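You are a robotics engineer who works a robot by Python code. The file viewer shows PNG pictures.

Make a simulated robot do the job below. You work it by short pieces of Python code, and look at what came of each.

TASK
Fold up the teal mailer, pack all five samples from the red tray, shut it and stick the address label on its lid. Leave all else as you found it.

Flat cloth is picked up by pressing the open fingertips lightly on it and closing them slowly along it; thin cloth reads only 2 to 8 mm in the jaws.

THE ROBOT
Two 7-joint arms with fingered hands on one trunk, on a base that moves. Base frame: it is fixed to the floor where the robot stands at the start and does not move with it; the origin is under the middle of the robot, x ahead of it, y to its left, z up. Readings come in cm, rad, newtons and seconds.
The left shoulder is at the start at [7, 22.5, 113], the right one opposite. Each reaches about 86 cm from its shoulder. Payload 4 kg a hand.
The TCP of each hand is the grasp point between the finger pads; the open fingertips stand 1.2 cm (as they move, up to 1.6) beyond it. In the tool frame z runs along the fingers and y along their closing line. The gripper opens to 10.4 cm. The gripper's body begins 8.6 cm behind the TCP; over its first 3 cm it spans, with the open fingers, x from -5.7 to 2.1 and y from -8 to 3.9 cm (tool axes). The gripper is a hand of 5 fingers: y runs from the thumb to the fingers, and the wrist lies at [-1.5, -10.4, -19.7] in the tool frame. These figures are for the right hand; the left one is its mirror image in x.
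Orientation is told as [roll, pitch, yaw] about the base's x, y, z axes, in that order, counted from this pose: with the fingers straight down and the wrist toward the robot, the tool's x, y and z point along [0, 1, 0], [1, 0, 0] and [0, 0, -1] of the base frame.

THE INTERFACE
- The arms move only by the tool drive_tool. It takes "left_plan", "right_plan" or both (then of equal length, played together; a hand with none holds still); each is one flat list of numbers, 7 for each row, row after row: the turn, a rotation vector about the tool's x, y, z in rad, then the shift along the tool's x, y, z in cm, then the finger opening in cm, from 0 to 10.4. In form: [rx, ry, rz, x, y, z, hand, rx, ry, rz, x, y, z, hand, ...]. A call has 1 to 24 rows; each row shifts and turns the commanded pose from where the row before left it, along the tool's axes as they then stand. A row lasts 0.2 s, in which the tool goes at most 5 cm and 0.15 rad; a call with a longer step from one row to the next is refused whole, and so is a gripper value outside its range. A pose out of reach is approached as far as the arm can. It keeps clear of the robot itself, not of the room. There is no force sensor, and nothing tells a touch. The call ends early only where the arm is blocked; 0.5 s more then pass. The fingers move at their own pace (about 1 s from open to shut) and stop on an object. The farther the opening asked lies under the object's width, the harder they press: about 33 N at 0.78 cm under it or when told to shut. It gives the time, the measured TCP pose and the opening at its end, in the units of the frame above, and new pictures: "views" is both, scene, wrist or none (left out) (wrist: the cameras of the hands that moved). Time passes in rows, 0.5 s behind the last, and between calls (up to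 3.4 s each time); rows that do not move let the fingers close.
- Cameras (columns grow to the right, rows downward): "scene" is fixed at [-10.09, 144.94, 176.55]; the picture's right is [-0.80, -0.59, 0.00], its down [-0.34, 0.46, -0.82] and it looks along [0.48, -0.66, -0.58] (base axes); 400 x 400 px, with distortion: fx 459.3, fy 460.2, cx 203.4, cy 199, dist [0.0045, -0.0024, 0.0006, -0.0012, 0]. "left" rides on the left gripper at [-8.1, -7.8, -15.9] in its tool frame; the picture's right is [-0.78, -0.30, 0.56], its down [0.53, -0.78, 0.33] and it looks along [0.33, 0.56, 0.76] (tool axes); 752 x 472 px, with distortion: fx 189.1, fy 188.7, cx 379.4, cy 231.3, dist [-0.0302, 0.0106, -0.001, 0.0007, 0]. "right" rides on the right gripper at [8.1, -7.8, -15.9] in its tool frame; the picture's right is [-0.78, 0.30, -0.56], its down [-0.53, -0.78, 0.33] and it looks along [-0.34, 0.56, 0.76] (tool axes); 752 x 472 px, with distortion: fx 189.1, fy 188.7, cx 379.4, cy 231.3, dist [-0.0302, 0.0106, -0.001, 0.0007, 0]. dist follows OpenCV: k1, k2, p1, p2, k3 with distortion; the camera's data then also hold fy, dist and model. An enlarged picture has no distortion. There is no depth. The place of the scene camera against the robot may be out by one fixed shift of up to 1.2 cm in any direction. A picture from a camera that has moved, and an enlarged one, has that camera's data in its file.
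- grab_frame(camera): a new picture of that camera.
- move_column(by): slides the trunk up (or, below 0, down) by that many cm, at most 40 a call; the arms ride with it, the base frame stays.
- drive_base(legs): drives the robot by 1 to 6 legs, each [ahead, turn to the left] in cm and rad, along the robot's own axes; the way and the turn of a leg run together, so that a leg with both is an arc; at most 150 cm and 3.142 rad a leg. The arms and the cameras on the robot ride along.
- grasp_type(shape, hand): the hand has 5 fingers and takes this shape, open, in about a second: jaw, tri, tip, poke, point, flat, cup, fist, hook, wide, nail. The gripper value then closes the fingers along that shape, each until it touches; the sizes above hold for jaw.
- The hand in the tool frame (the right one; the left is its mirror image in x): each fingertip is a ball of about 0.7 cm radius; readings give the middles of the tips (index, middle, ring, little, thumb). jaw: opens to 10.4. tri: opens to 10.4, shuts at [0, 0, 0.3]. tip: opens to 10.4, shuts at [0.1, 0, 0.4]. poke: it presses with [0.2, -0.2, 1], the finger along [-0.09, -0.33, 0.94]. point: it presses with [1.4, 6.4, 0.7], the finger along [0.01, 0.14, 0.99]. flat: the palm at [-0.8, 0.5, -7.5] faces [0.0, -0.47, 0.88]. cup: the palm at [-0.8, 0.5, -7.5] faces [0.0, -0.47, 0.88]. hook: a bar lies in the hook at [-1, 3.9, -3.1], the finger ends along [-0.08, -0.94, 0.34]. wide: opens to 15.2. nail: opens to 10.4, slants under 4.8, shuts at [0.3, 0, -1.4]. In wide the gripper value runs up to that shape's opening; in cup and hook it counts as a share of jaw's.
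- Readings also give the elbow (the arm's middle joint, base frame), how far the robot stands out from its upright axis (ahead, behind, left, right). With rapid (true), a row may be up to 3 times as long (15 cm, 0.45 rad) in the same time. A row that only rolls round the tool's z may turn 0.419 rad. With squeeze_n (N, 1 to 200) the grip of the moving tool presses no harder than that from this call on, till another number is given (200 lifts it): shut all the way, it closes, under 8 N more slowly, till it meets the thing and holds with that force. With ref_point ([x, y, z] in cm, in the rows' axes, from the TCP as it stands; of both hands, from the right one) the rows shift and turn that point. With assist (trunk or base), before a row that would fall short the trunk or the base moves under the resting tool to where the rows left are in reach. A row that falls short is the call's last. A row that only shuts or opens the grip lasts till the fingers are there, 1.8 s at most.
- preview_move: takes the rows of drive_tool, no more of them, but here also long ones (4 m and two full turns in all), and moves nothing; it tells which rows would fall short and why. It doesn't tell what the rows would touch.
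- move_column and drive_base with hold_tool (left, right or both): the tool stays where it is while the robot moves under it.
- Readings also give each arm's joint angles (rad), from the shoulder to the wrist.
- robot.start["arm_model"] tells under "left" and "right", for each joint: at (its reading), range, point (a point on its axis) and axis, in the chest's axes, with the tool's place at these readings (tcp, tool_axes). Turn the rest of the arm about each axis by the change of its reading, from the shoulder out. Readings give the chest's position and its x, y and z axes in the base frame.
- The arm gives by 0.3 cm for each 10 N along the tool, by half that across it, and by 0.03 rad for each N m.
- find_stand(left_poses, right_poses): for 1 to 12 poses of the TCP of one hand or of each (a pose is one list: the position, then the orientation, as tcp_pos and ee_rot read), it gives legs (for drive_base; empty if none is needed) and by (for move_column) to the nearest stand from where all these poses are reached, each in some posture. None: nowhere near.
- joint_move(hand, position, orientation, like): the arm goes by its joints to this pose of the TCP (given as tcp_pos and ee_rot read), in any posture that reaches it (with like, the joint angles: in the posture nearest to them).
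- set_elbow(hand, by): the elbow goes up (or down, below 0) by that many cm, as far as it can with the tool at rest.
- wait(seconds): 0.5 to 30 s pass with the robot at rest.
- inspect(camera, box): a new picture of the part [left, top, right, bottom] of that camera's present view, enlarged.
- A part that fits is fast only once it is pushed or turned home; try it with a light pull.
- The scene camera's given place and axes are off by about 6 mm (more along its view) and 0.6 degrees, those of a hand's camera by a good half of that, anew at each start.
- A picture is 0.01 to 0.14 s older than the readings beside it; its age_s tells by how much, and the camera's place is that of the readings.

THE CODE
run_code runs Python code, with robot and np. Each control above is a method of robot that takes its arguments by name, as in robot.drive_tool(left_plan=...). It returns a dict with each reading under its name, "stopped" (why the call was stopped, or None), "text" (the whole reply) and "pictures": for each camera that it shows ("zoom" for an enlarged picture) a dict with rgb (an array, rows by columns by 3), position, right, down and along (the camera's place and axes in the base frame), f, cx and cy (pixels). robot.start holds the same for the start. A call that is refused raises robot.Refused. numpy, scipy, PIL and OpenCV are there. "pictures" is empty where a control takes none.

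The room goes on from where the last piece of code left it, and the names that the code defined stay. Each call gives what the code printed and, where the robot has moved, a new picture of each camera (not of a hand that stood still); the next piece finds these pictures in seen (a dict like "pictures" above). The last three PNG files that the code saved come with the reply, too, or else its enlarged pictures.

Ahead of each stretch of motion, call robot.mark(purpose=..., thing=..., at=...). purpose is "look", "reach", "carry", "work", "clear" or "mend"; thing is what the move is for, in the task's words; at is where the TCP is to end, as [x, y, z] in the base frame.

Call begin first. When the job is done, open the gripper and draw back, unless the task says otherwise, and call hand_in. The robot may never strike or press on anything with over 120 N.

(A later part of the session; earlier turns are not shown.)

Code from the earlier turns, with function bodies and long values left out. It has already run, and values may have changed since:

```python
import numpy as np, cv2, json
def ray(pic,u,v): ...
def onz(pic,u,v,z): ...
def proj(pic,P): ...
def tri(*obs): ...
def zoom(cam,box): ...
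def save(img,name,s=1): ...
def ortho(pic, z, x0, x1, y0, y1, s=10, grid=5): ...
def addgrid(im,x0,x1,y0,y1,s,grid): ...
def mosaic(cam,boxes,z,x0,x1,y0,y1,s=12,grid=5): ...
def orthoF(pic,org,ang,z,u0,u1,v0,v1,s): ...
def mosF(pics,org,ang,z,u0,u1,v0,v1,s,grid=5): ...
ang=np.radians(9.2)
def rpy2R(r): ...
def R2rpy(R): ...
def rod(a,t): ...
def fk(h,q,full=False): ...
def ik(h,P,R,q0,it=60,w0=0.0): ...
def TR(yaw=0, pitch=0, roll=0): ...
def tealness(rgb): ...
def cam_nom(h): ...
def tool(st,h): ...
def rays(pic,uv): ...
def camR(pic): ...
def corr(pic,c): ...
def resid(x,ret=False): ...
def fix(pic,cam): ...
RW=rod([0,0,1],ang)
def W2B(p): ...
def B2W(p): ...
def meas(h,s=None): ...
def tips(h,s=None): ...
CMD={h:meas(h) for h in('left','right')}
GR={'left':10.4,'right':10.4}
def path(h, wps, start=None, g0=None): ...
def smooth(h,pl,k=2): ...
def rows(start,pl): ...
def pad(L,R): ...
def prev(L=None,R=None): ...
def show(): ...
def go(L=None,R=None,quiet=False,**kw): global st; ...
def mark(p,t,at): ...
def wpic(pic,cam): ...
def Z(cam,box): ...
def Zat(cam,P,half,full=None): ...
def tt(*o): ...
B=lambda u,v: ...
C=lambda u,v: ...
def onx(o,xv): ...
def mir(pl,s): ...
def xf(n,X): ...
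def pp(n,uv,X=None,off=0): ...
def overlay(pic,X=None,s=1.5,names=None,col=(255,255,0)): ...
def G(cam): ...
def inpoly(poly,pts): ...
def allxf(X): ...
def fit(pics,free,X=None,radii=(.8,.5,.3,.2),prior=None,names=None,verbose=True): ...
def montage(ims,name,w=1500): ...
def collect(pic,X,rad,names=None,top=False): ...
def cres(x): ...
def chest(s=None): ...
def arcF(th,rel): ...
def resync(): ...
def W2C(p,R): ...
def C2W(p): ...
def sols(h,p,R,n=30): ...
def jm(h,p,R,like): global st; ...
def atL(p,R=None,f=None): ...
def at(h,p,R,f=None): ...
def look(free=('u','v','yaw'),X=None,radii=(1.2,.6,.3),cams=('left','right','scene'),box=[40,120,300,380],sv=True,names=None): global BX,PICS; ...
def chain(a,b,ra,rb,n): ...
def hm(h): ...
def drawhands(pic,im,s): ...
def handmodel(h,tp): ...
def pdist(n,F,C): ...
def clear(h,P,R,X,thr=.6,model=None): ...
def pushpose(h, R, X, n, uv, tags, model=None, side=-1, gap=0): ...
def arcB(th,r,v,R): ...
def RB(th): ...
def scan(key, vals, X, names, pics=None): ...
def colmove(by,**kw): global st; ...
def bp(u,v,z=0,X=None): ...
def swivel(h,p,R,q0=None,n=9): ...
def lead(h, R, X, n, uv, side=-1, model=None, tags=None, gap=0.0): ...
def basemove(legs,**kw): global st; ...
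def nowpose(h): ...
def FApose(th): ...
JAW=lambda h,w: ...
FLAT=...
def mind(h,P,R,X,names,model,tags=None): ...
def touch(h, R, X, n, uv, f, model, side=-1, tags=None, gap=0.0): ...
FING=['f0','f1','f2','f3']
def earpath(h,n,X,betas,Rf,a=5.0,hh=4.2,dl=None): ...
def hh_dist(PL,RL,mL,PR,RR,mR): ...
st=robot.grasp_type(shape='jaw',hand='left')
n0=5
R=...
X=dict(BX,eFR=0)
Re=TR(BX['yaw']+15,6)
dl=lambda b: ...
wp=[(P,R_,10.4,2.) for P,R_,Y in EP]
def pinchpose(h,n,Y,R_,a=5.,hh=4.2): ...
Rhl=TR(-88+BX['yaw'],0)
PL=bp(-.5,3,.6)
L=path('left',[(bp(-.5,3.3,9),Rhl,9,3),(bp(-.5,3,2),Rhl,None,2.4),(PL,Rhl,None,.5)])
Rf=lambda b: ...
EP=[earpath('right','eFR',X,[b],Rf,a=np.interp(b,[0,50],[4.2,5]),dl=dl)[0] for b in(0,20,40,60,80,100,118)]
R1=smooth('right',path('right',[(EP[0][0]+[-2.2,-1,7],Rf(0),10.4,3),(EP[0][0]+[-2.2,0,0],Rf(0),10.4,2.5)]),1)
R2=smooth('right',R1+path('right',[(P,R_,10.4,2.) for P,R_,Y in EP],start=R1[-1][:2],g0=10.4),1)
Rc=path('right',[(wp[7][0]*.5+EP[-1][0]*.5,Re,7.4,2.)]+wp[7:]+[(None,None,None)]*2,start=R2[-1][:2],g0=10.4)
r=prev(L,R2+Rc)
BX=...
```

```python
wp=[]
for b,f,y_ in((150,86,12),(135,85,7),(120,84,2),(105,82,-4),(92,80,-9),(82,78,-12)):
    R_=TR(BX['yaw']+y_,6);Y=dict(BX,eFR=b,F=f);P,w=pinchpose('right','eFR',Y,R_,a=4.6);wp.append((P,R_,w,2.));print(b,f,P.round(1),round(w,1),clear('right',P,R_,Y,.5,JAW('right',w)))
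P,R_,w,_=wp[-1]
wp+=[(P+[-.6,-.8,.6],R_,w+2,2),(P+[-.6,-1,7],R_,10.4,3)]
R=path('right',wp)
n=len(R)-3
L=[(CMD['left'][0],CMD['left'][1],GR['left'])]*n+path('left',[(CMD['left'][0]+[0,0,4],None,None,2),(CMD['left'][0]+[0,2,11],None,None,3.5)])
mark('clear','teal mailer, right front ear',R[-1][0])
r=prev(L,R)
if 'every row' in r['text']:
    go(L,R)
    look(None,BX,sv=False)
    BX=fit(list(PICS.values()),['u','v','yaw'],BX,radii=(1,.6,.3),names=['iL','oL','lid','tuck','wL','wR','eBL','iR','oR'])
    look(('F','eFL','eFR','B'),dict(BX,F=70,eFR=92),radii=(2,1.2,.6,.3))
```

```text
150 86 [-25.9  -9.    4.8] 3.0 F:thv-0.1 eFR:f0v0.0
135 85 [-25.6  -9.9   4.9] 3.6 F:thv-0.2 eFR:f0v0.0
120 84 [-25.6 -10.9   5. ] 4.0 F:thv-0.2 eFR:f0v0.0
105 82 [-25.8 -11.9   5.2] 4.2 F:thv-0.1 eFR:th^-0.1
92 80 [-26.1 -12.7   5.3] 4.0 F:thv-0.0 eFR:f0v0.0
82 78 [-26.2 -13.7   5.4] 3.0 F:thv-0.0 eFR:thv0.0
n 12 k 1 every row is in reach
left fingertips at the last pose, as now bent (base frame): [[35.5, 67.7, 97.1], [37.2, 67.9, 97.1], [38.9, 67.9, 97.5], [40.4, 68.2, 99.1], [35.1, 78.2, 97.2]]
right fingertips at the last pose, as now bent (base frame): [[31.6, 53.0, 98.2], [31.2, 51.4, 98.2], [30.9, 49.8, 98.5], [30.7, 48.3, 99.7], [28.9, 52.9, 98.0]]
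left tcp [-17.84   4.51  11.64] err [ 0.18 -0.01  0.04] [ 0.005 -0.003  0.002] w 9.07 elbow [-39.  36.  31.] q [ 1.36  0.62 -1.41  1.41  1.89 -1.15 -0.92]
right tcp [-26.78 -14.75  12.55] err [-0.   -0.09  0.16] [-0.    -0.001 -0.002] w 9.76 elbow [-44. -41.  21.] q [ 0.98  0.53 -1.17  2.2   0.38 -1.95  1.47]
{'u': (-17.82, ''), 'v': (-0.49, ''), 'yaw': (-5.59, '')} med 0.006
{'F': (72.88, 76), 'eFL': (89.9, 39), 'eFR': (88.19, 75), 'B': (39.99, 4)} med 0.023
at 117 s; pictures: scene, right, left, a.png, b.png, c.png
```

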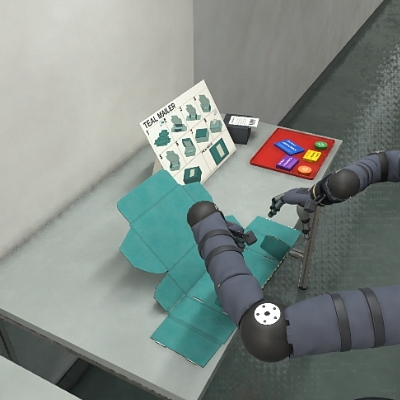

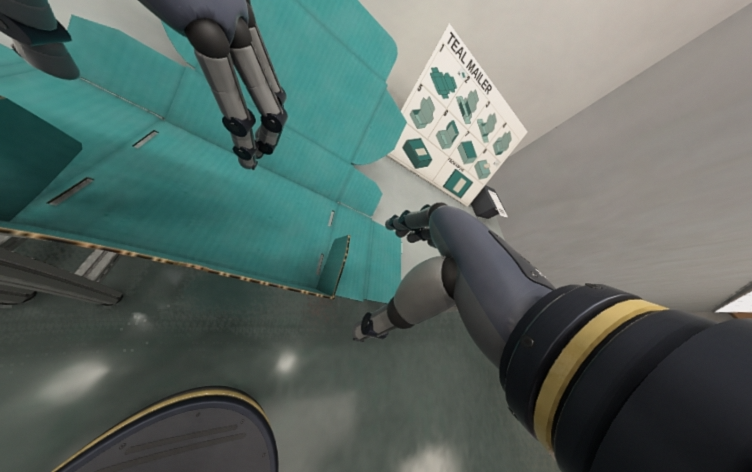

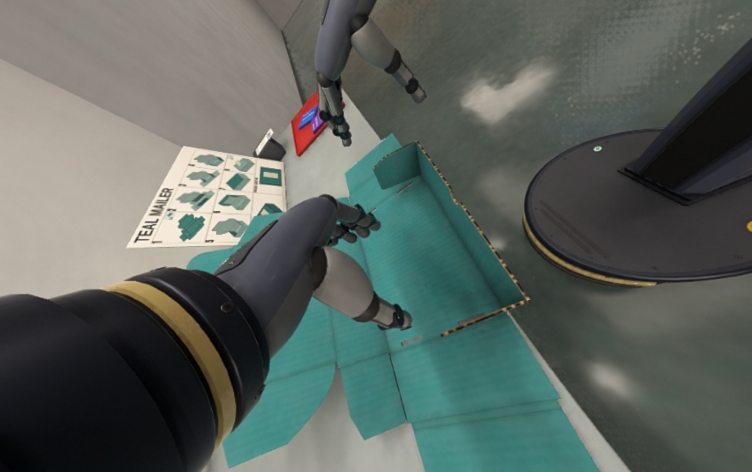

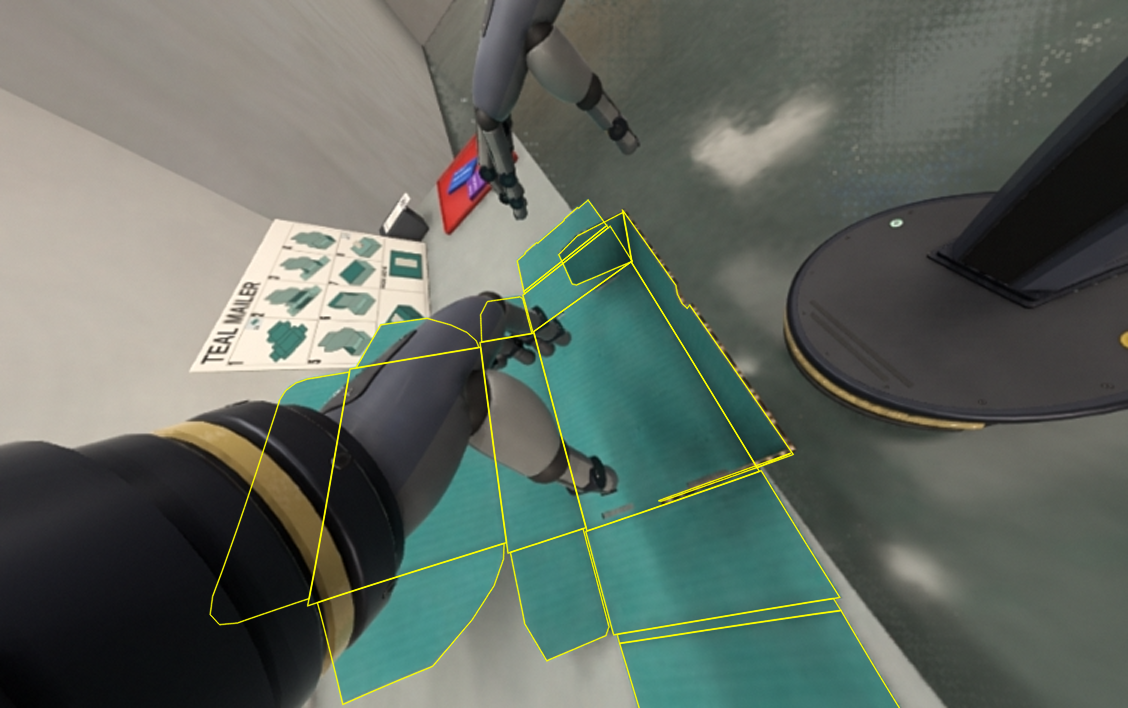

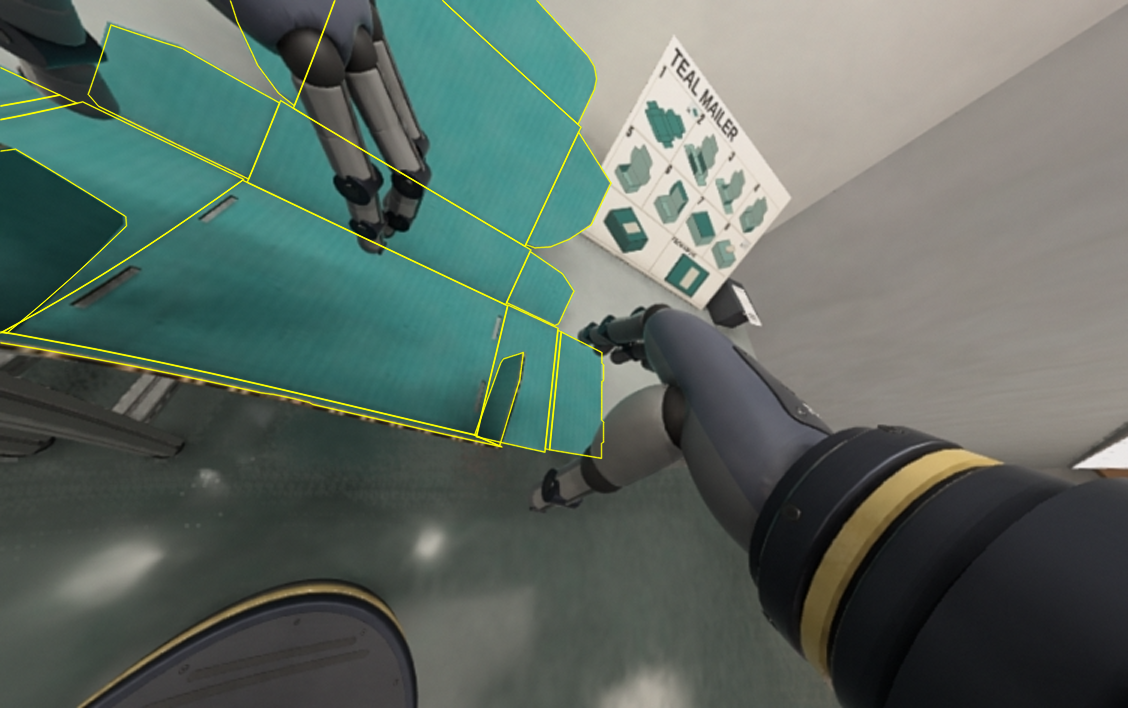

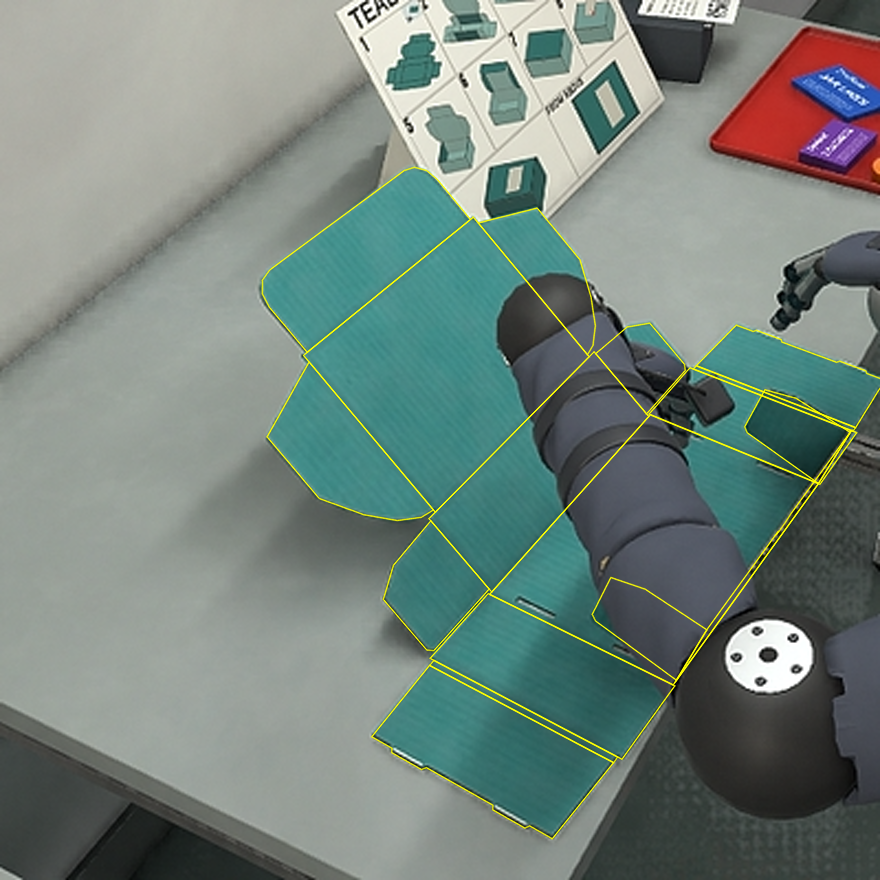

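```python
def touchm(h,R,X,n,uv,f,model,names,side=-1,tags=None,gap=0.,s0=9.):
    c,r,tag=model;F=allxf(X);nn=F[n][0][:,2]*side;m=np.ones(len(r),bool) if tags is None else np.isin(tag,tags)
    P0=pp(n,uv,X)-R@np.array(f);s=s0
    for _ in range(80):
        d=min((pdist(k,F,c[m]@R.T+P0+nn*s)[0]-r[m]-.08).min() for k in names)-gap
        if abs(d)<.01:break
        s-=d*.9
        if s<-3:break
    return P0+nn*s
TH={'left':np.array([-4.15,5.95,-4.5]),'right':np.array([4.15,5.95,-4.5])}
yb=BX['yaw'];Rhold=TR(yb,4);Phold=bp(-1.5,2.2,1.)-Rhold@np.array([-.2,5.9,.4])
BK=[]
for th,r_,v_,yw_,pt_,rl_ in((40,15,6,-88,14,0),(52,13.5,5.5,-92,13,0),(64,11.5,5,-96,12,0),(76,9,4.5,-99,10,0),(88,6.8,4.2,-100,8,0),(100,6.3,4,-100,8,0),(112,6.2,4,-100,7,-3),(124,6.2,4,-98,6,-6),(134,6.2,4,-96,5,-9),(143,6.2,4,-94,4,-12),(151,6.2,4,-92,4,-14),(158,6.2,4,-90,4,-15)):
    Y=dict(BX,B=th,lid=min(0,128-th),eBL=min(0,(118-th)*.65),eBR=min(0,(118-th)*.65))
    R_=TR(yb+yw_,pt_,rl_);P=touchm('left',R_,Y,'B',[8.1+r_,v_],TH['left'],FLAT['left'],['B','lid'],s0=6)
    BK.append((P,R_,Y));w=P+R_@np.array([1.5,-10.4,-19.7])
    print(th,(P+R_@TH['left']).round(1),'wrist',w.round(0),clear('left',P,R_,Y,1.,FLAT['left']),'|',clear('right',Phold,Rhold,Y,.5,JAW('right',10.4)))
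```

```text
40 [3.2 3.5 8.7] wrist [10. 23. 19.] lid:thv0.0 wL:palm^-1.7 | base:f1^-0.2 F:thv0.3 table:f1 -0.0
52 [-0.2  3.3 10.3] wrist [ 8. 22. 21.] lid:thv0.0 wL:wristv-1.3 | base:f1^-0.2 F:thv0.3 table:f1 -0.0
64 [-3.5  3.1 10.2] wrist [ 6. 21. 22.] lid:thv0.0 wL:wristv-1.0 | base:f1^-0.2 F:thv0.3 table:f1 -0.0
76 [-6.4  2.9  8.8] wrist [ 4. 20. 21.] B:thv0.9 lid:thv0.0 | base:f1^-0.2 F:thv0.3 table:f1 -0.0
88 [-8.3  2.8  7. ] wrist [ 2. 19. 20.] B:thv0.0 lid:thv0.3 wL:cam^0.7 | base:f1^-0.2 F:thv0.3 table:f1 -0.0
100 [-9.7  2.7  6.6] wrist [ 1. 19. 19.] B:thv0.0 lid:thv0.6 wL:cam^0.6 | base:f1^-0.2 F:thv0.3 table:f1 -0.0
112 [-10.9   2.9   6.3] wrist [ 0. 19. 19.] B:thv0.0 lid:thv0.7 | base:f1^-0.2 F:thv0.3 table:f1 -0.0
124 [-12.2   3.    5.8] wrist [-1. 19. 19.] B:thv0.0 lid:thv0.7 | base:f1^-0.2 F:thv0.3 table:f1 -0.0
134 [-13.1   3.1   5.2] wrist [-2. 19. 18.] B:thv0.0 lid:thv0.7 | base:f1^-0.2 F:thv0.3 table:f1 -0.0
143 [-13.5   3.1   5. ] wrist [-2. 19. 18.] base:f1^0.6 B:f0v0.0 table:f2 0.8 | base:f1^-0.2 F:thv0.3 table:f1 -0.0
151 [-13.9   3.1   4.8] wrist [-3. 19. 17.] base:f1^0.3 B:f0v0.0 table:f2 0.4 | base:f1^-0.2 F:thv0.3 lid:f1^0.4 table:f1 -0.0
158 [-14.2   3.2   4.8] wrist [-3. 20. 17.] base:f1^0.2 B:f1v0.0 table:f2 0.3 | base:f1^-0.2 F:thv0.3 lid:f1^-0.5 table:f1 -0.0
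at 117 s; pictures: none, as the robot has not moved
```

```python
BK=[]
for th,r_,v_,yw_,pt_,rl_ in((40,16,9,-88,14,0),(52,14,8.5,-92,14,0),(64,11.5,7.5,-97,13,0),(76,9,6.3,-101,12,0),(88,6.8,5.5,-103,11,2),(100,6.3,5.2,-103,10,5),(112,6.2,5,-102,10,9),(124,6.2,5,-100,10,13),(134,6.2,5,-98,10,17),(143,6.2,5,-96,10,21),(151,6.2,5,-94,10,24),(158,6.2,5,-93,10,26)):
    Y=dict(BX,B=th,lid=min(0,128-th),eBL=min(0,(118-th)*.65),eBR=min(0,(118-th)*.65))
    R_=TR(yb+yw_,pt_,rl_);P=touchm('left',R_,Y,'B',[8.1+r_,v_],TH['left'],FLAT['left'],['B','lid']+(['wL'] if th<70 else []),s0=6)
    BK.append((P,R_,Y));w=P+R_@np.array([1.5,-10.4,-19.7])
    print(th,(P+R_@TH['left']).round(1),'wrist',w.round(0),clear('left',P,R_,Y,1.,FLAT['left']))
Phold=bp(-1.5,4.5,1.)-Rhold@np.array([-.2,5.9,.4])
print(clear('right',Phold,Rhold,BK[-3][2],1,JAW('right',10.4)))
def poselist(ps): return [[float(v) for v in np.r_[W2B(P),R2rpy(RW@R_)]] for P,R_ in ps]
P_in=BK[0][0]+[0,13,-.6]
r=robot.find_stand(left_poses=poselist([(P_in,BK[0][1])]+[b[:2] for b in BK[::2]]),right_poses=poselist([(Phold,Rhold)]));print(r['text'])
```

```text
40 [5.3 6.3 8.2] wrist [12. 25. 19.] wL:palmv0.0
52 [ 1.   6.2 10.2] wrist [ 9. 25. 21.] lid:thv0.9 wL:palmv0.0
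64 [-3.3  5.6 10.2] wrist [ 6. 23. 21.] lid:thv0.0 wL:wristv0.4
76 [-6.2  4.7  8.8] wrist [ 5. 21. 20.] B:thv0.9 lid:thv0.0
88 [-8.2  4.1  7. ] wrist [ 3. 20. 19.] B:thv0.0 lid:thv0.3
100 [-9.5  3.9  6.6] wrist [ 1. 20. 19.] B:thv0.0 lid:thv0.6
112 [-10.8   3.9   6.3] wrist [-2. 21. 19.] B:thv0.0 lid:thv0.7
124 [-12.1   4.    5.8] wrist [-4. 21. 19.] B:thv0.0 lid:thv0.7
134 [-13.    4.1   5.2] wrist [-7. 22. 18.] B:thv0.0 lid:thv0.7
143 [-13.7   4.1   4.6] wrist [-9. 22. 18.] B:thv0.0 lid:thv0.7
151 [-14.3   4.2   3.9] wrist [-11.  23.  17.] B:thv0.0 lid:thv0.7
158 [-14.7   4.2   3.3] wrist [-12.  23.  17.] B:thv0.0 lid:thv0.7
base:f1^-0.2 F:thv0.3 table:f1 -0.0
legs: [[0.0, 0.197], [38.24, 0.0], [0.0, -0.197]]
by: 10.0
at 119 s; pictures: scene
```

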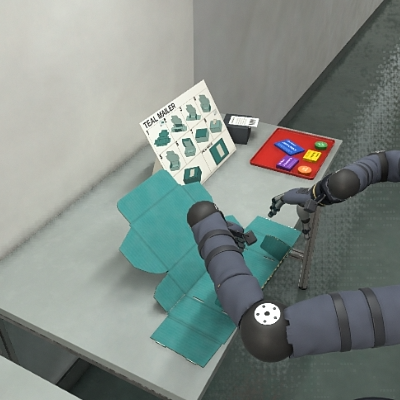

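```python
def bkposes():
    o=[];yb=BX['yaw']
    for th,r_,v_,yw_,pt_,rl_ in((40,14,9,-78,14,0),(52,12.8,8.5,-85,14,0),(64,11,7.5,-94,13,0),(76,9,6.3,-100,12,0),(88,6.8,5.5,-103,11,2),(100,6.3,5.2,-103,10,5),(112,6.2,5,-102,10,9),(124,6.2,5,-100,10,13),(134,6.2,5,-98,10,17),(143,6.2,5,-96,10,21),(151,6.2,5,-94,10,24),(158,6.2,5,-93,10,26),(165,6.2,5,-93,10,27)):
        Y=dict(BX,B=th,lid=min(0,128-th),eBL=min(0,(118-th)*.65),eBR=min(0,(118-th)*.65))
        R_=TR(yb+yw_,pt_,rl_);P=touchm('left',R_,Y,'B',[8.1+r_,v_],TH['left'],FLAT['left'],['B','lid']+(['wL','eBL'] if th<70 else []),s0=6)
        o.append((P,R_,Y))
    return o
BK=bkposes()
for P,R_,Y in BK[:4]: print(Y['B'],(P+R_@TH['left']).round(1),'wrist',(P+R_@np.array([1.5,-10.4,-19.7])).round(0),clear('left',P,R_,Y,1.,FLAT['left']))
hd=st['robot x, y, heading'][2]-ang;D=16*np.array([np.cos(hd),np.sin(hd),0])
Rin=TR(yb-70,14);P_in=BK[0][0]+BK[0][1]@TH['left']+[-1,17,-1]-Rin@TH['left']
for t in(0,.25,.5,.75,1): print(clear('left',P_in-D*t,Rin,BX,2,FLAT['left']))
Rhold=TR(yb,4);Phold=bp(-1.5,4.5,1.)-Rhold@np.array([-.2,5.9,.4])
L=smooth('left',path('left',[(CMD['left'][0]+[-1,14,2],None,10.4,3.5),(P_in-D+[0,0,6],Rin,None,3.5)]),1)
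R=path('right',[(Phold-D+[0,0,10.5],Rhold,10.4,3)])
mark('reach','teal mailer, back wall',P_in+[0,0,6])
r=prev(L,R)
if 'every row' in r['text']:
    go(L,R,squeeze_n=200)
    st=robot.grasp_type(shape='flat',hand='left')
    basemove([[16,0]]);show()
    look(('u','v','yaw','B','F'),BX,radii=(.8,.5,.3),sv=False)
```

```text
40 [4.3 6.4 6.2] wrist [ 8. 26. 17.] wL:thv0.0
52 [1.  6.2 8.7] wrist [ 7. 26. 19.] wL:palmv0.0
64 [-3.5  5.6  9.8] wrist [ 5. 24. 21.] lid:thv0.0 wL:palmv0.2
76 [-6.2  4.7  8.8] wrist [ 4. 22. 20.] B:thv0.9 lid:thv0.0



eBL:f1v1.4
eBL:f1^1.6
n 10 k 1 every row is in reach
left fingertips at the last pose, as now bent (base frame): [[41.3, 94.0, 92.1], [42.9, 94.7, 92.2], [44.4, 95.4, 92.6], [45.6, 96.5, 94.1], [37.8, 103.7, 89.7]]
right fingertips at the last pose, as now bent (base frame): [[19.0, 71.4, 97.5], [19.2, 69.7, 97.5], [19.2, 68.1, 97.7], [19.0, 66.4, 99.7], [7.2, 70.0, 96.9]]
left tcp [-9.81 29.54  5.27] err [-0.02 -0.07 -0.09] [-0.003 -0.001 -0.001] w 9.75 elbow [-42.  40.  28.] q [ 1.16  0.75 -1.19  0.66  2.23 -1.34 -1.61]
right tcp [-40.74   5.38  11.69] err [-0.01 -0.18  0.2 ] [-0.001 -0.006 -0.004] w 9.76 elbow [-36. -21.  31.] q [ 1.4  -0.1  -1.71  2.12  0.78 -2.02  2.17]
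base None [-58.398  -3.084  37.23 ] [-3.06, 58.59, 0.123]
left tcp [ 6.3  28.89  5.11] err [ 0.13 -0.05 -0.16] [0. 0. 0.] w 9.61 elbow [-26.  39.  28.] q [ 1.16  0.75 -1.19  0.65  2.23 -1.34 -1.61]
right tcp [-24.64   4.74  11.46] err [ 0.2  -0.04 -0.1 ] [0. 0. 0.] w 9.76 elbow [-20. -22.  31.] q [ 1.4  -0.1  -1.71  2.12  0.78 -2.02  2.17]
{'u': (-17.89, ''), 'v': (-0.48, ''), 'yaw': (-5.49, ''), 'B': (40.04, 4), 'F': (73.83, 10)} med 0.068
at 125 s; pictures: scene, right, left, 367_zoom.png
```

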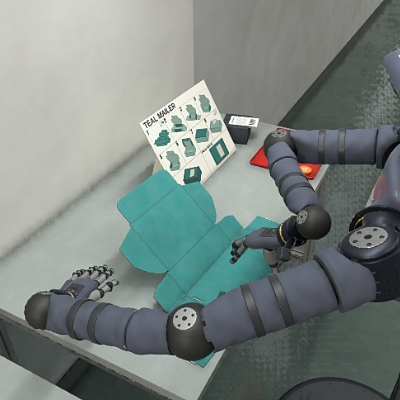

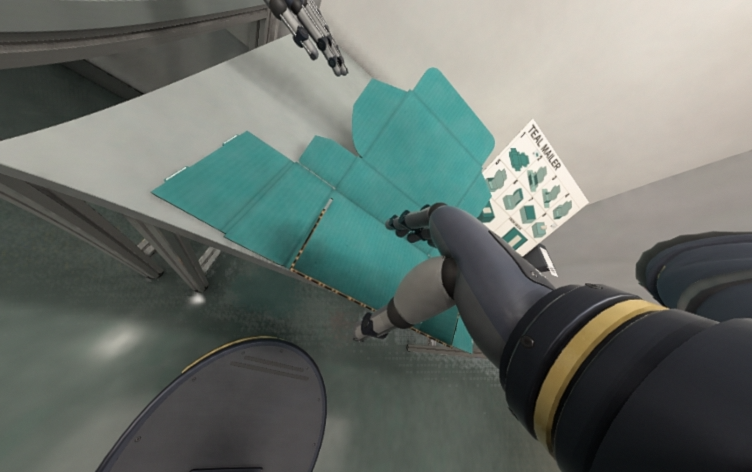

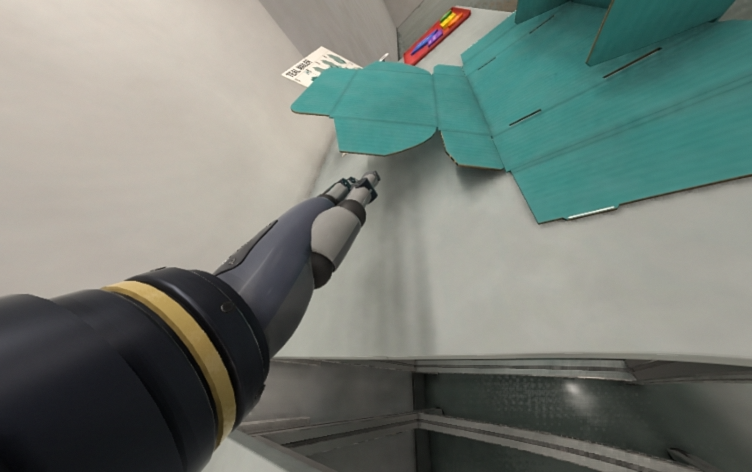

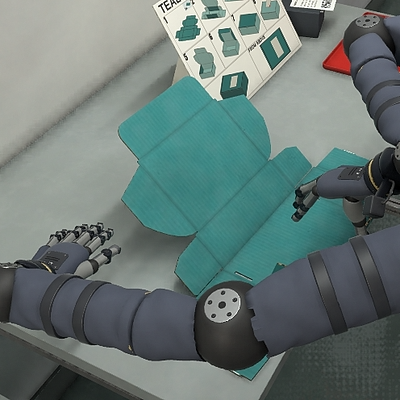

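```python
def armballs(h,q):
    pts=fk(h,q,True)[2];s,e,w=C2W(pts[1]),C2W(pts[3]),C2W(pts[5])
    c=chain(s,e,5.5,5.2,8)+chain(e,w,5.2,4.2,8);return np.array([p for p,r in c]),np.array([r for p,r in c]),np.array(['arm']*16)
def allswivel(h,p,R,n=10):
    P,Rc=W2C(p,R);q,e=ik(h,P,Rc,np.array(st[h+'_joint angles']),150);out=[(q,e)]
    for sg in(1,-1):
        qq=q.copy();nprev=None
        for i in range(n):
            pp_,r_,pts,axs=fk(h,qq,True);J=np.r_[np.cross(axs,pp_-pts).T/30,axs.T];nv=np.linalg.svd(J)[2][-1]
            nv=nv*(np.sign(nv@nprev) if nprev is not None else sg);nprev=nv
            qq,e=ik(h,P,Rc,qq+.35*nv);out.append((qq.copy(),e))
    return [q for q,e in out if e<.05]
Yb=dict(BX,B=150)
for yw_,pt_ in((0,4),(20,10),(35,10),(35,16)):
    R_=TR(yb+yw_,pt_);P=bp(-1.5,4,1.)-R_@np.array([-.2,5.9,.4]);print(yw_,pt_,clear('right',P,R_,BX,.3,JAW('right',10.4)))
    seenE=[]
    for q in allswivel('right',P,R_):
        ab=armballs('right',q);el=ab[0][7].round(0)
        if any(np.linalg.norm(el-s)<7 for s in seenE):continue
        seenE.append(el)
        mx=[l for l in range(-70,1,3) if min(mind('right',np.zeros(3),np.eye(3),dict(Yb,lid=l),['lid','tuck','wR'],ab),mind('right',P,R_,dict(Yb,lid=l),['lid','tuck','wR'],JAW('right',10.4)))<0]
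        print('   ',el,q.round(2),'lid stops at',150+mx[0] if mx else None)
```

```text
0 4 base:f1^-0.2 table:f1 -0.0
    [-21. -22.  26.] [ 1.26 -0.1  -1.97  2.    0.58 -1.85  2.24] lid stops at 104
    [-21. -16.  37.] [ 1.62 -0.29 -2.19  2.    0.87 -1.56  2.56] lid stops at 116
    [-25. -25.  19.] [ 1.   -0.01 -1.79  2.    0.32 -1.97  1.96] lid stops at 116
20 10 base:f1^-0.2 F:palm^-0.1 table:f1 -0.0
    [-20. -26.  29.] [ 1.35  0.01 -2.15  2.16  0.31 -1.65  2.11] lid stops at 116
    [-20. -17.  39.] [ 1.68 -0.26 -2.37  2.16  0.52 -1.47  2.52] lid stops at 116
    [-26. -31.  19.] [ 0.98  0.18 -1.87  2.16  0.06 -1.73  1.69] lid stops at 131
    [-34. -32.  10.] [ 0.6   0.24 -1.55  2.16 -0.19 -1.7   1.28] lid stops at 137
    [-45. -30.   5.] [ 0.2   0.17 -1.23  2.16 -0.42 -1.58  0.89] lid stops at 140
    [-57. -23.   5.] [-0.17 -0.03 -0.95  2.16 -0.59 -1.36  0.5 ] lid stops at 140
    [-65. -14.   9.] [-0.5  -0.32 -0.74  2.16 -0.67 -1.09  0.1 ] lid stops at 140
35 10 base:f1^-0.2 F:thv-0.8 table:f1 -0.0
    [-20. -31.  31.] [ 1.41  0.17 -2.2   2.23  0.17 -1.38  1.93] lid stops at 122
    [-20. -21.  41.] [ 1.72 -0.13 -2.46  2.23  0.26 -1.29  2.39] lid stops at 116
    [-26. -37.  21.] [ 1.04  0.35 -1.88  2.23  0.06 -1.43  1.5 ] lid stops at 131
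    [-34. -38.  12.] [ 0.63  0.4  -1.51  2.23 -0.06 -1.43  1.09] lid stops at 131
    [-45. -34.   6.] [ 0.23  0.3  -1.15  2.23 -0.17 -1.39  0.68] lid stops at 131
    [-55. -27.   4.] [-0.13  0.08 -0.84  2.23 -0.25 -1.29  0.24] lid stops at 131
    [-60. -22.   5.] [-0.28 -0.08 -0.72  2.23 -0.28 -1.23  0.  ] lid stops at 131
    [-63. -16.   8.] [-0.42 -0.25 -0.62  2.23 -0.29 -1.17 -0.24] lid stops at 131
35 16 base:f1^-0.3 F:thv-0.8 table:f1 -0.0
    [-20. -30.  30.] [ 1.4   0.12 -2.31  2.23  0.01 -1.45  2.04] lid stops at 128
    [-19. -25.  35.] [ 1.55 -0.03 -2.43  2.23  0.08 -1.44  2.27] lid stops at 122
    [-26. -36.  21.] [ 1.05  0.35 -1.99  2.23 -0.12 -1.43  1.61] lid stops at 137
    [-34. -39.  13.] [ 0.65  0.44 -1.61  2.23 -0.22 -1.36  1.21] lid stops at 140
    [-45. -37.   7.] [ 0.25  0.38 -1.24  2.23 -0.28 -1.26  0.81] lid stops at 140
    [-55. -30.   5.] [-0.12  0.19 -0.91  2.23 -0.31 -1.14  0.38] lid stops at 140
    [-64. -21.   7.] [-0.41 -0.11 -0.66  2.23 -0.26 -1.01 -0.1 ] lid stops at 140
at 125 s; pictures: none, as the robot has not moved
```

```python
yb=BX['yaw'];BK=bkposes()
Rhold=TR(yb+24,8);fJ=np.array([-.2,5.9,.4]);Ph=lambda z:bp(-1.8,4,z)-Rhold@fJ
print(clear('right',Ph(1.1),Rhold,BX,.6,JAW('right',10.4)))
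R=path('right',[(Ph(10.5),Rhold,None,2),(Ph(2.2),Rhold,None,2.2)])
Rin=TR(yb-72,14);P_in=BK[0][0]+BK[0][1]@TH['left']+[-.7,15,-1]-Rin@TH['left']
L=path('left',[(P_in,Rin,None,2.5),(BK[0][0]+[0,0,-.8],BK[0][1],None,2.5)])
print([clear('left',p[0],p[1],BX,.6,FLAT['left']) for p in L])
mark('reach','teal mailer, back wall',L[-1][0])
r=prev(L,R)
if 'every row' in r['text']:
    go(L,R)
    ez=B2W(st['right_elbow'])[2]
    if ez>20:
        st=robot.set_elbow(hand='right',by=float(17-ez));show()
    look(None,BX)
```

```text
base:f1^-0.1 F:palm^0.3 table:f1 0.1
['', '', '', '', '', '', '', '', '', '']
n 10 k 1 every row is in reach
left fingertips at the last pose, as now bent (base frame): [[61.3, 75.3, 90.3], [63.8, 74.8, 89.9], [65.6, 76.4, 90.2], [67.1, 79.3, 90.8], [57.5, 78.7, 91.4]]
right fingertips at the last pose, as now bent (base frame): [[34.1, 72.6, 88.3], [35.0, 71.1, 88.3], [35.7, 69.7, 88.5], [36.0, 68.1, 90.4], [24.0, 66.6, 86.8]]
left tcp [ 7.93 11.39 -0.47] err [ 0.07 -0.17 -0.03] [0.001 0.004 0.007] w 9.61 elbow [-22.  30.  25.] q [ 1.13  0.42 -1.23  0.58  2.16 -1.19 -1.59]
right tcp [-25.05   2.05   1.87] err [-0.09  0.06  0.1 ] [ 0.002 -0.001 -0.   ] w 9.76 elbow [-21. -29.  28.] q [ 1.31  0.11 -2.05  2.22  0.3  -1.62  1.94]
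left tcp [ 7.93 11.44 -0.5 ] err [ 0.07 -0.11 -0.06] [-0.     0.004  0.005] w 9.61 elbow [-22.  30.  24.] q [ 1.13  0.42 -1.23  0.58  2.16 -1.19 -1.59]
right tcp [-25.02   2.09   1.83] err [-0.07  0.1   0.06] [-0.     0.001 -0.001] w 9.76 elbow [-27. -33.  17.] q [ 0.92  0.24 -1.75  2.22  0.08 -1.7   1.52]
at 129 s; pictures: scene, right, left, a.png, b.png, c.png
```

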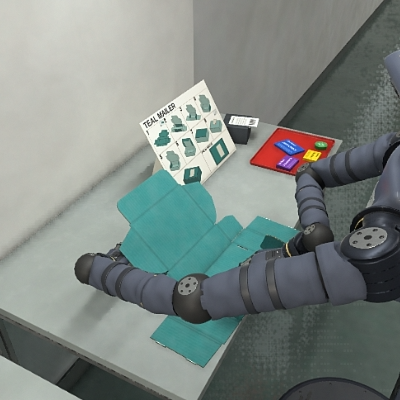

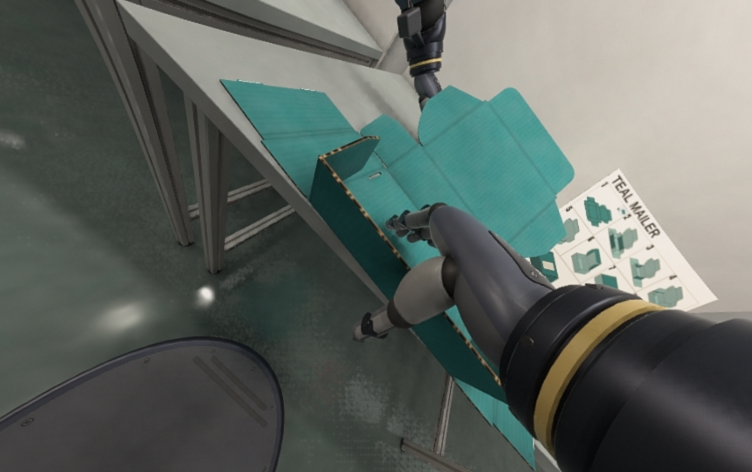

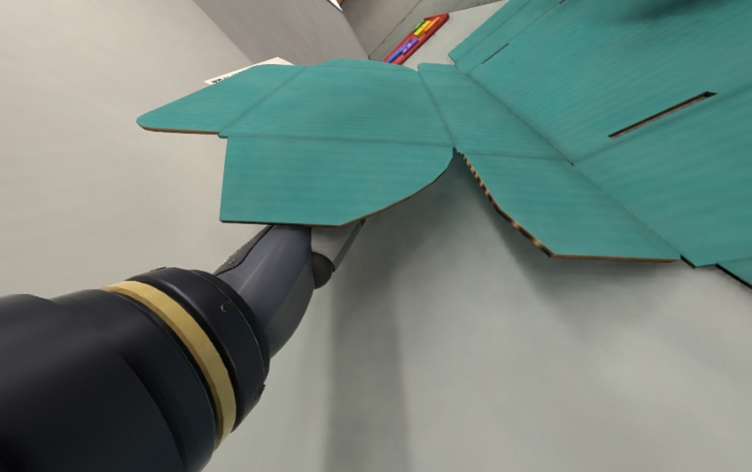

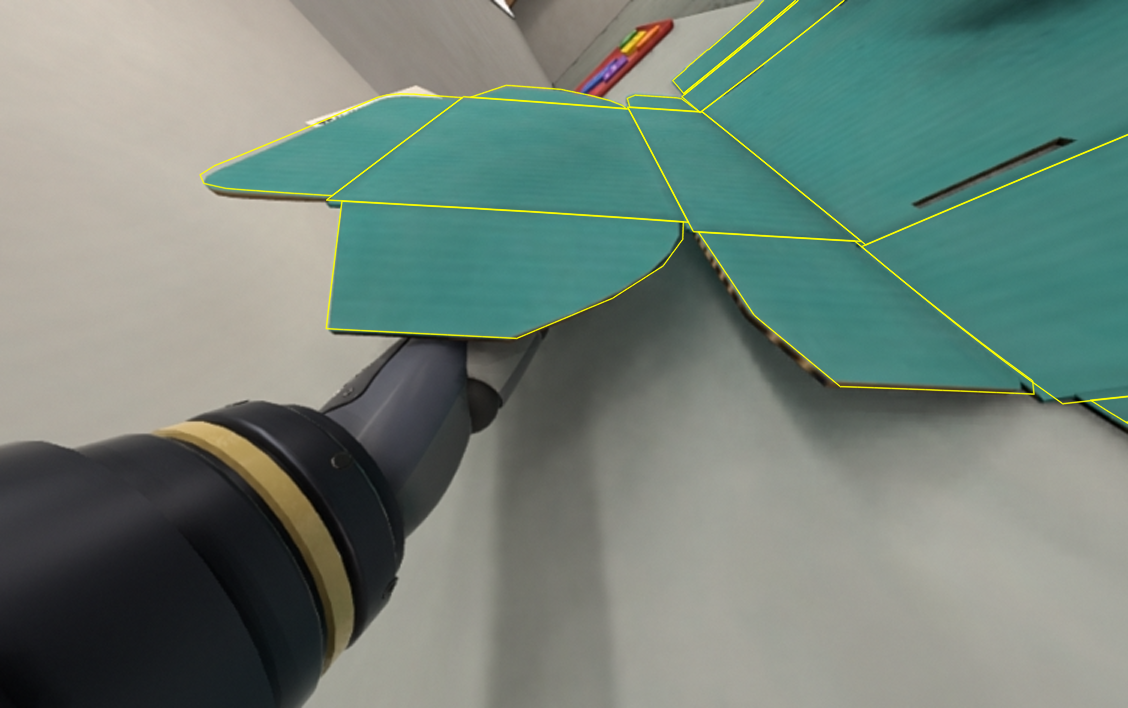

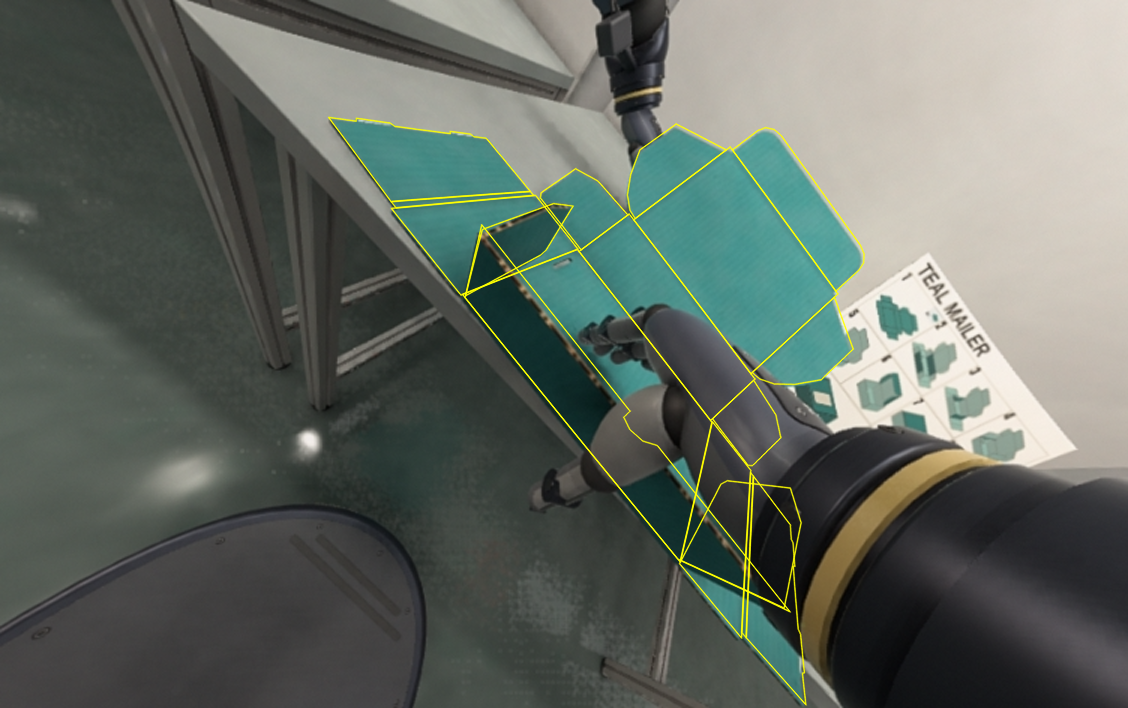

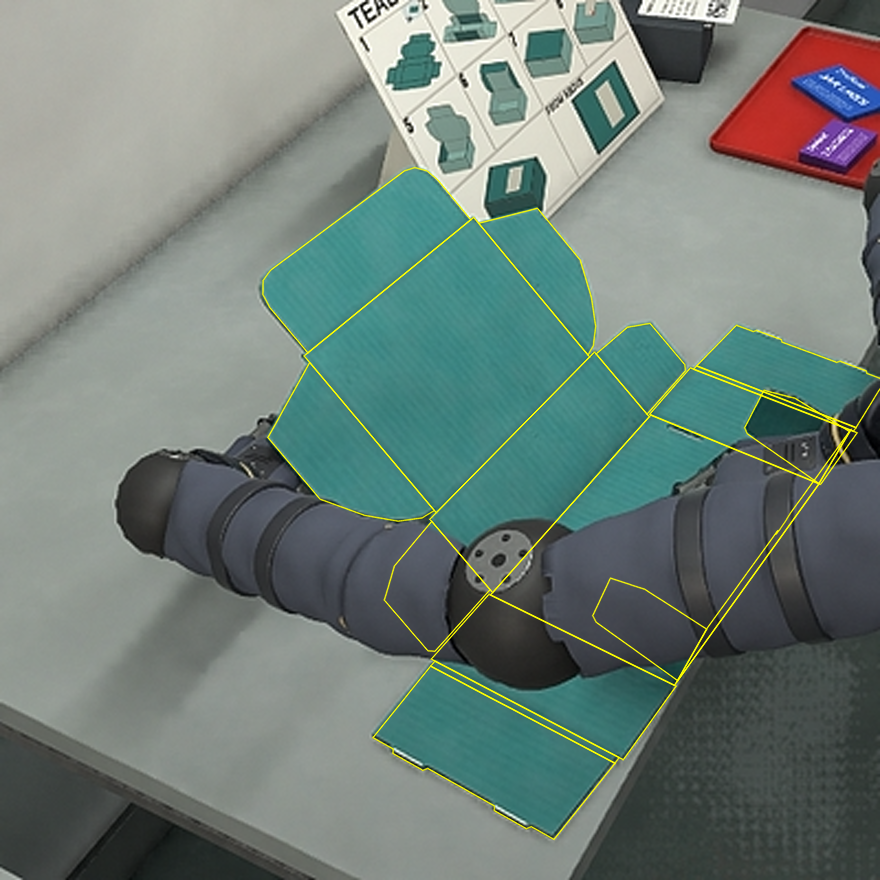

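```python
mark('work','teal mailer, back wall',BK[6][0])
R=path('right',[(Ph(0.),Rhold,None,.6)])
L=[(CMD['left'][0],CMD['left'][1],10.4)]*2+smooth('left',path('left',[(b[0],b[1],None,2.2) for b in BK[:7]]),1)
r=prev(L,R)
if 'every row' in r['text']:
    go(L,R)
    look(None,dict(BX,B=108,F=82),sv=False)
    BX=fit(list(PICS.values()),['u','v','yaw','tp','dz'],BX,radii=(1.5,1,.6,.3),names=['iL','oL','iR','oR'])
    look(('B','lid','F','wL','eBL'),BX,radii=(3,2,1.2,.6,.3))
```

```text
n 13 k 1 every row is in reach
left fingertips at the last pose, as now bent (base frame): [[45.3, 69.1, 91.4], [47.5, 67.7, 91.3], [49.6, 68.3, 92.0], [52.1, 70.4, 93.1], [43.0, 73.7, 92.4]]
right fingertips at the last pose, as now bent (base frame): [[34.1, 72.6, 86.1], [35.0, 71.1, 86.1], [35.7, 69.7, 86.3], [36.0, 68.1, 88.3], [24.0, 66.6, 84.6]]
left tcp [-4.62  7.29  1.69] err [0.05 0.07 0.17] [-0.001 -0.     0.004] w 9.61 elbow [-27.  38.  25.] q [ 1.06  0.71 -1.31  1.36  2.03 -1.08 -1.55]
right tcp [-24.95   1.95   0.28] err [ 0.   -0.04  0.71] [ 0.012 -0.034 -0.003] w 9.81 elbow [-28. -33.  16.] q [ 0.89  0.25 -1.79  2.19 -0.01 -1.66  1.54]
{'u': (-17.77, ''), 'v': (-0.49, ''), 'yaw': (-5.47, ''), 'tp': (-0.55, ''), 'dz': (0.01, '')} med 0.041
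{'B': (113.92, 3), 'lid': (-1.18, 3), 'F': (72.5, 34), 'wL': (-11.14, 57), 'eBL': (-2.59, 41)} med 0.074
at 132 s; pictures: scene, right, left, a.png, b.png, c.png
```

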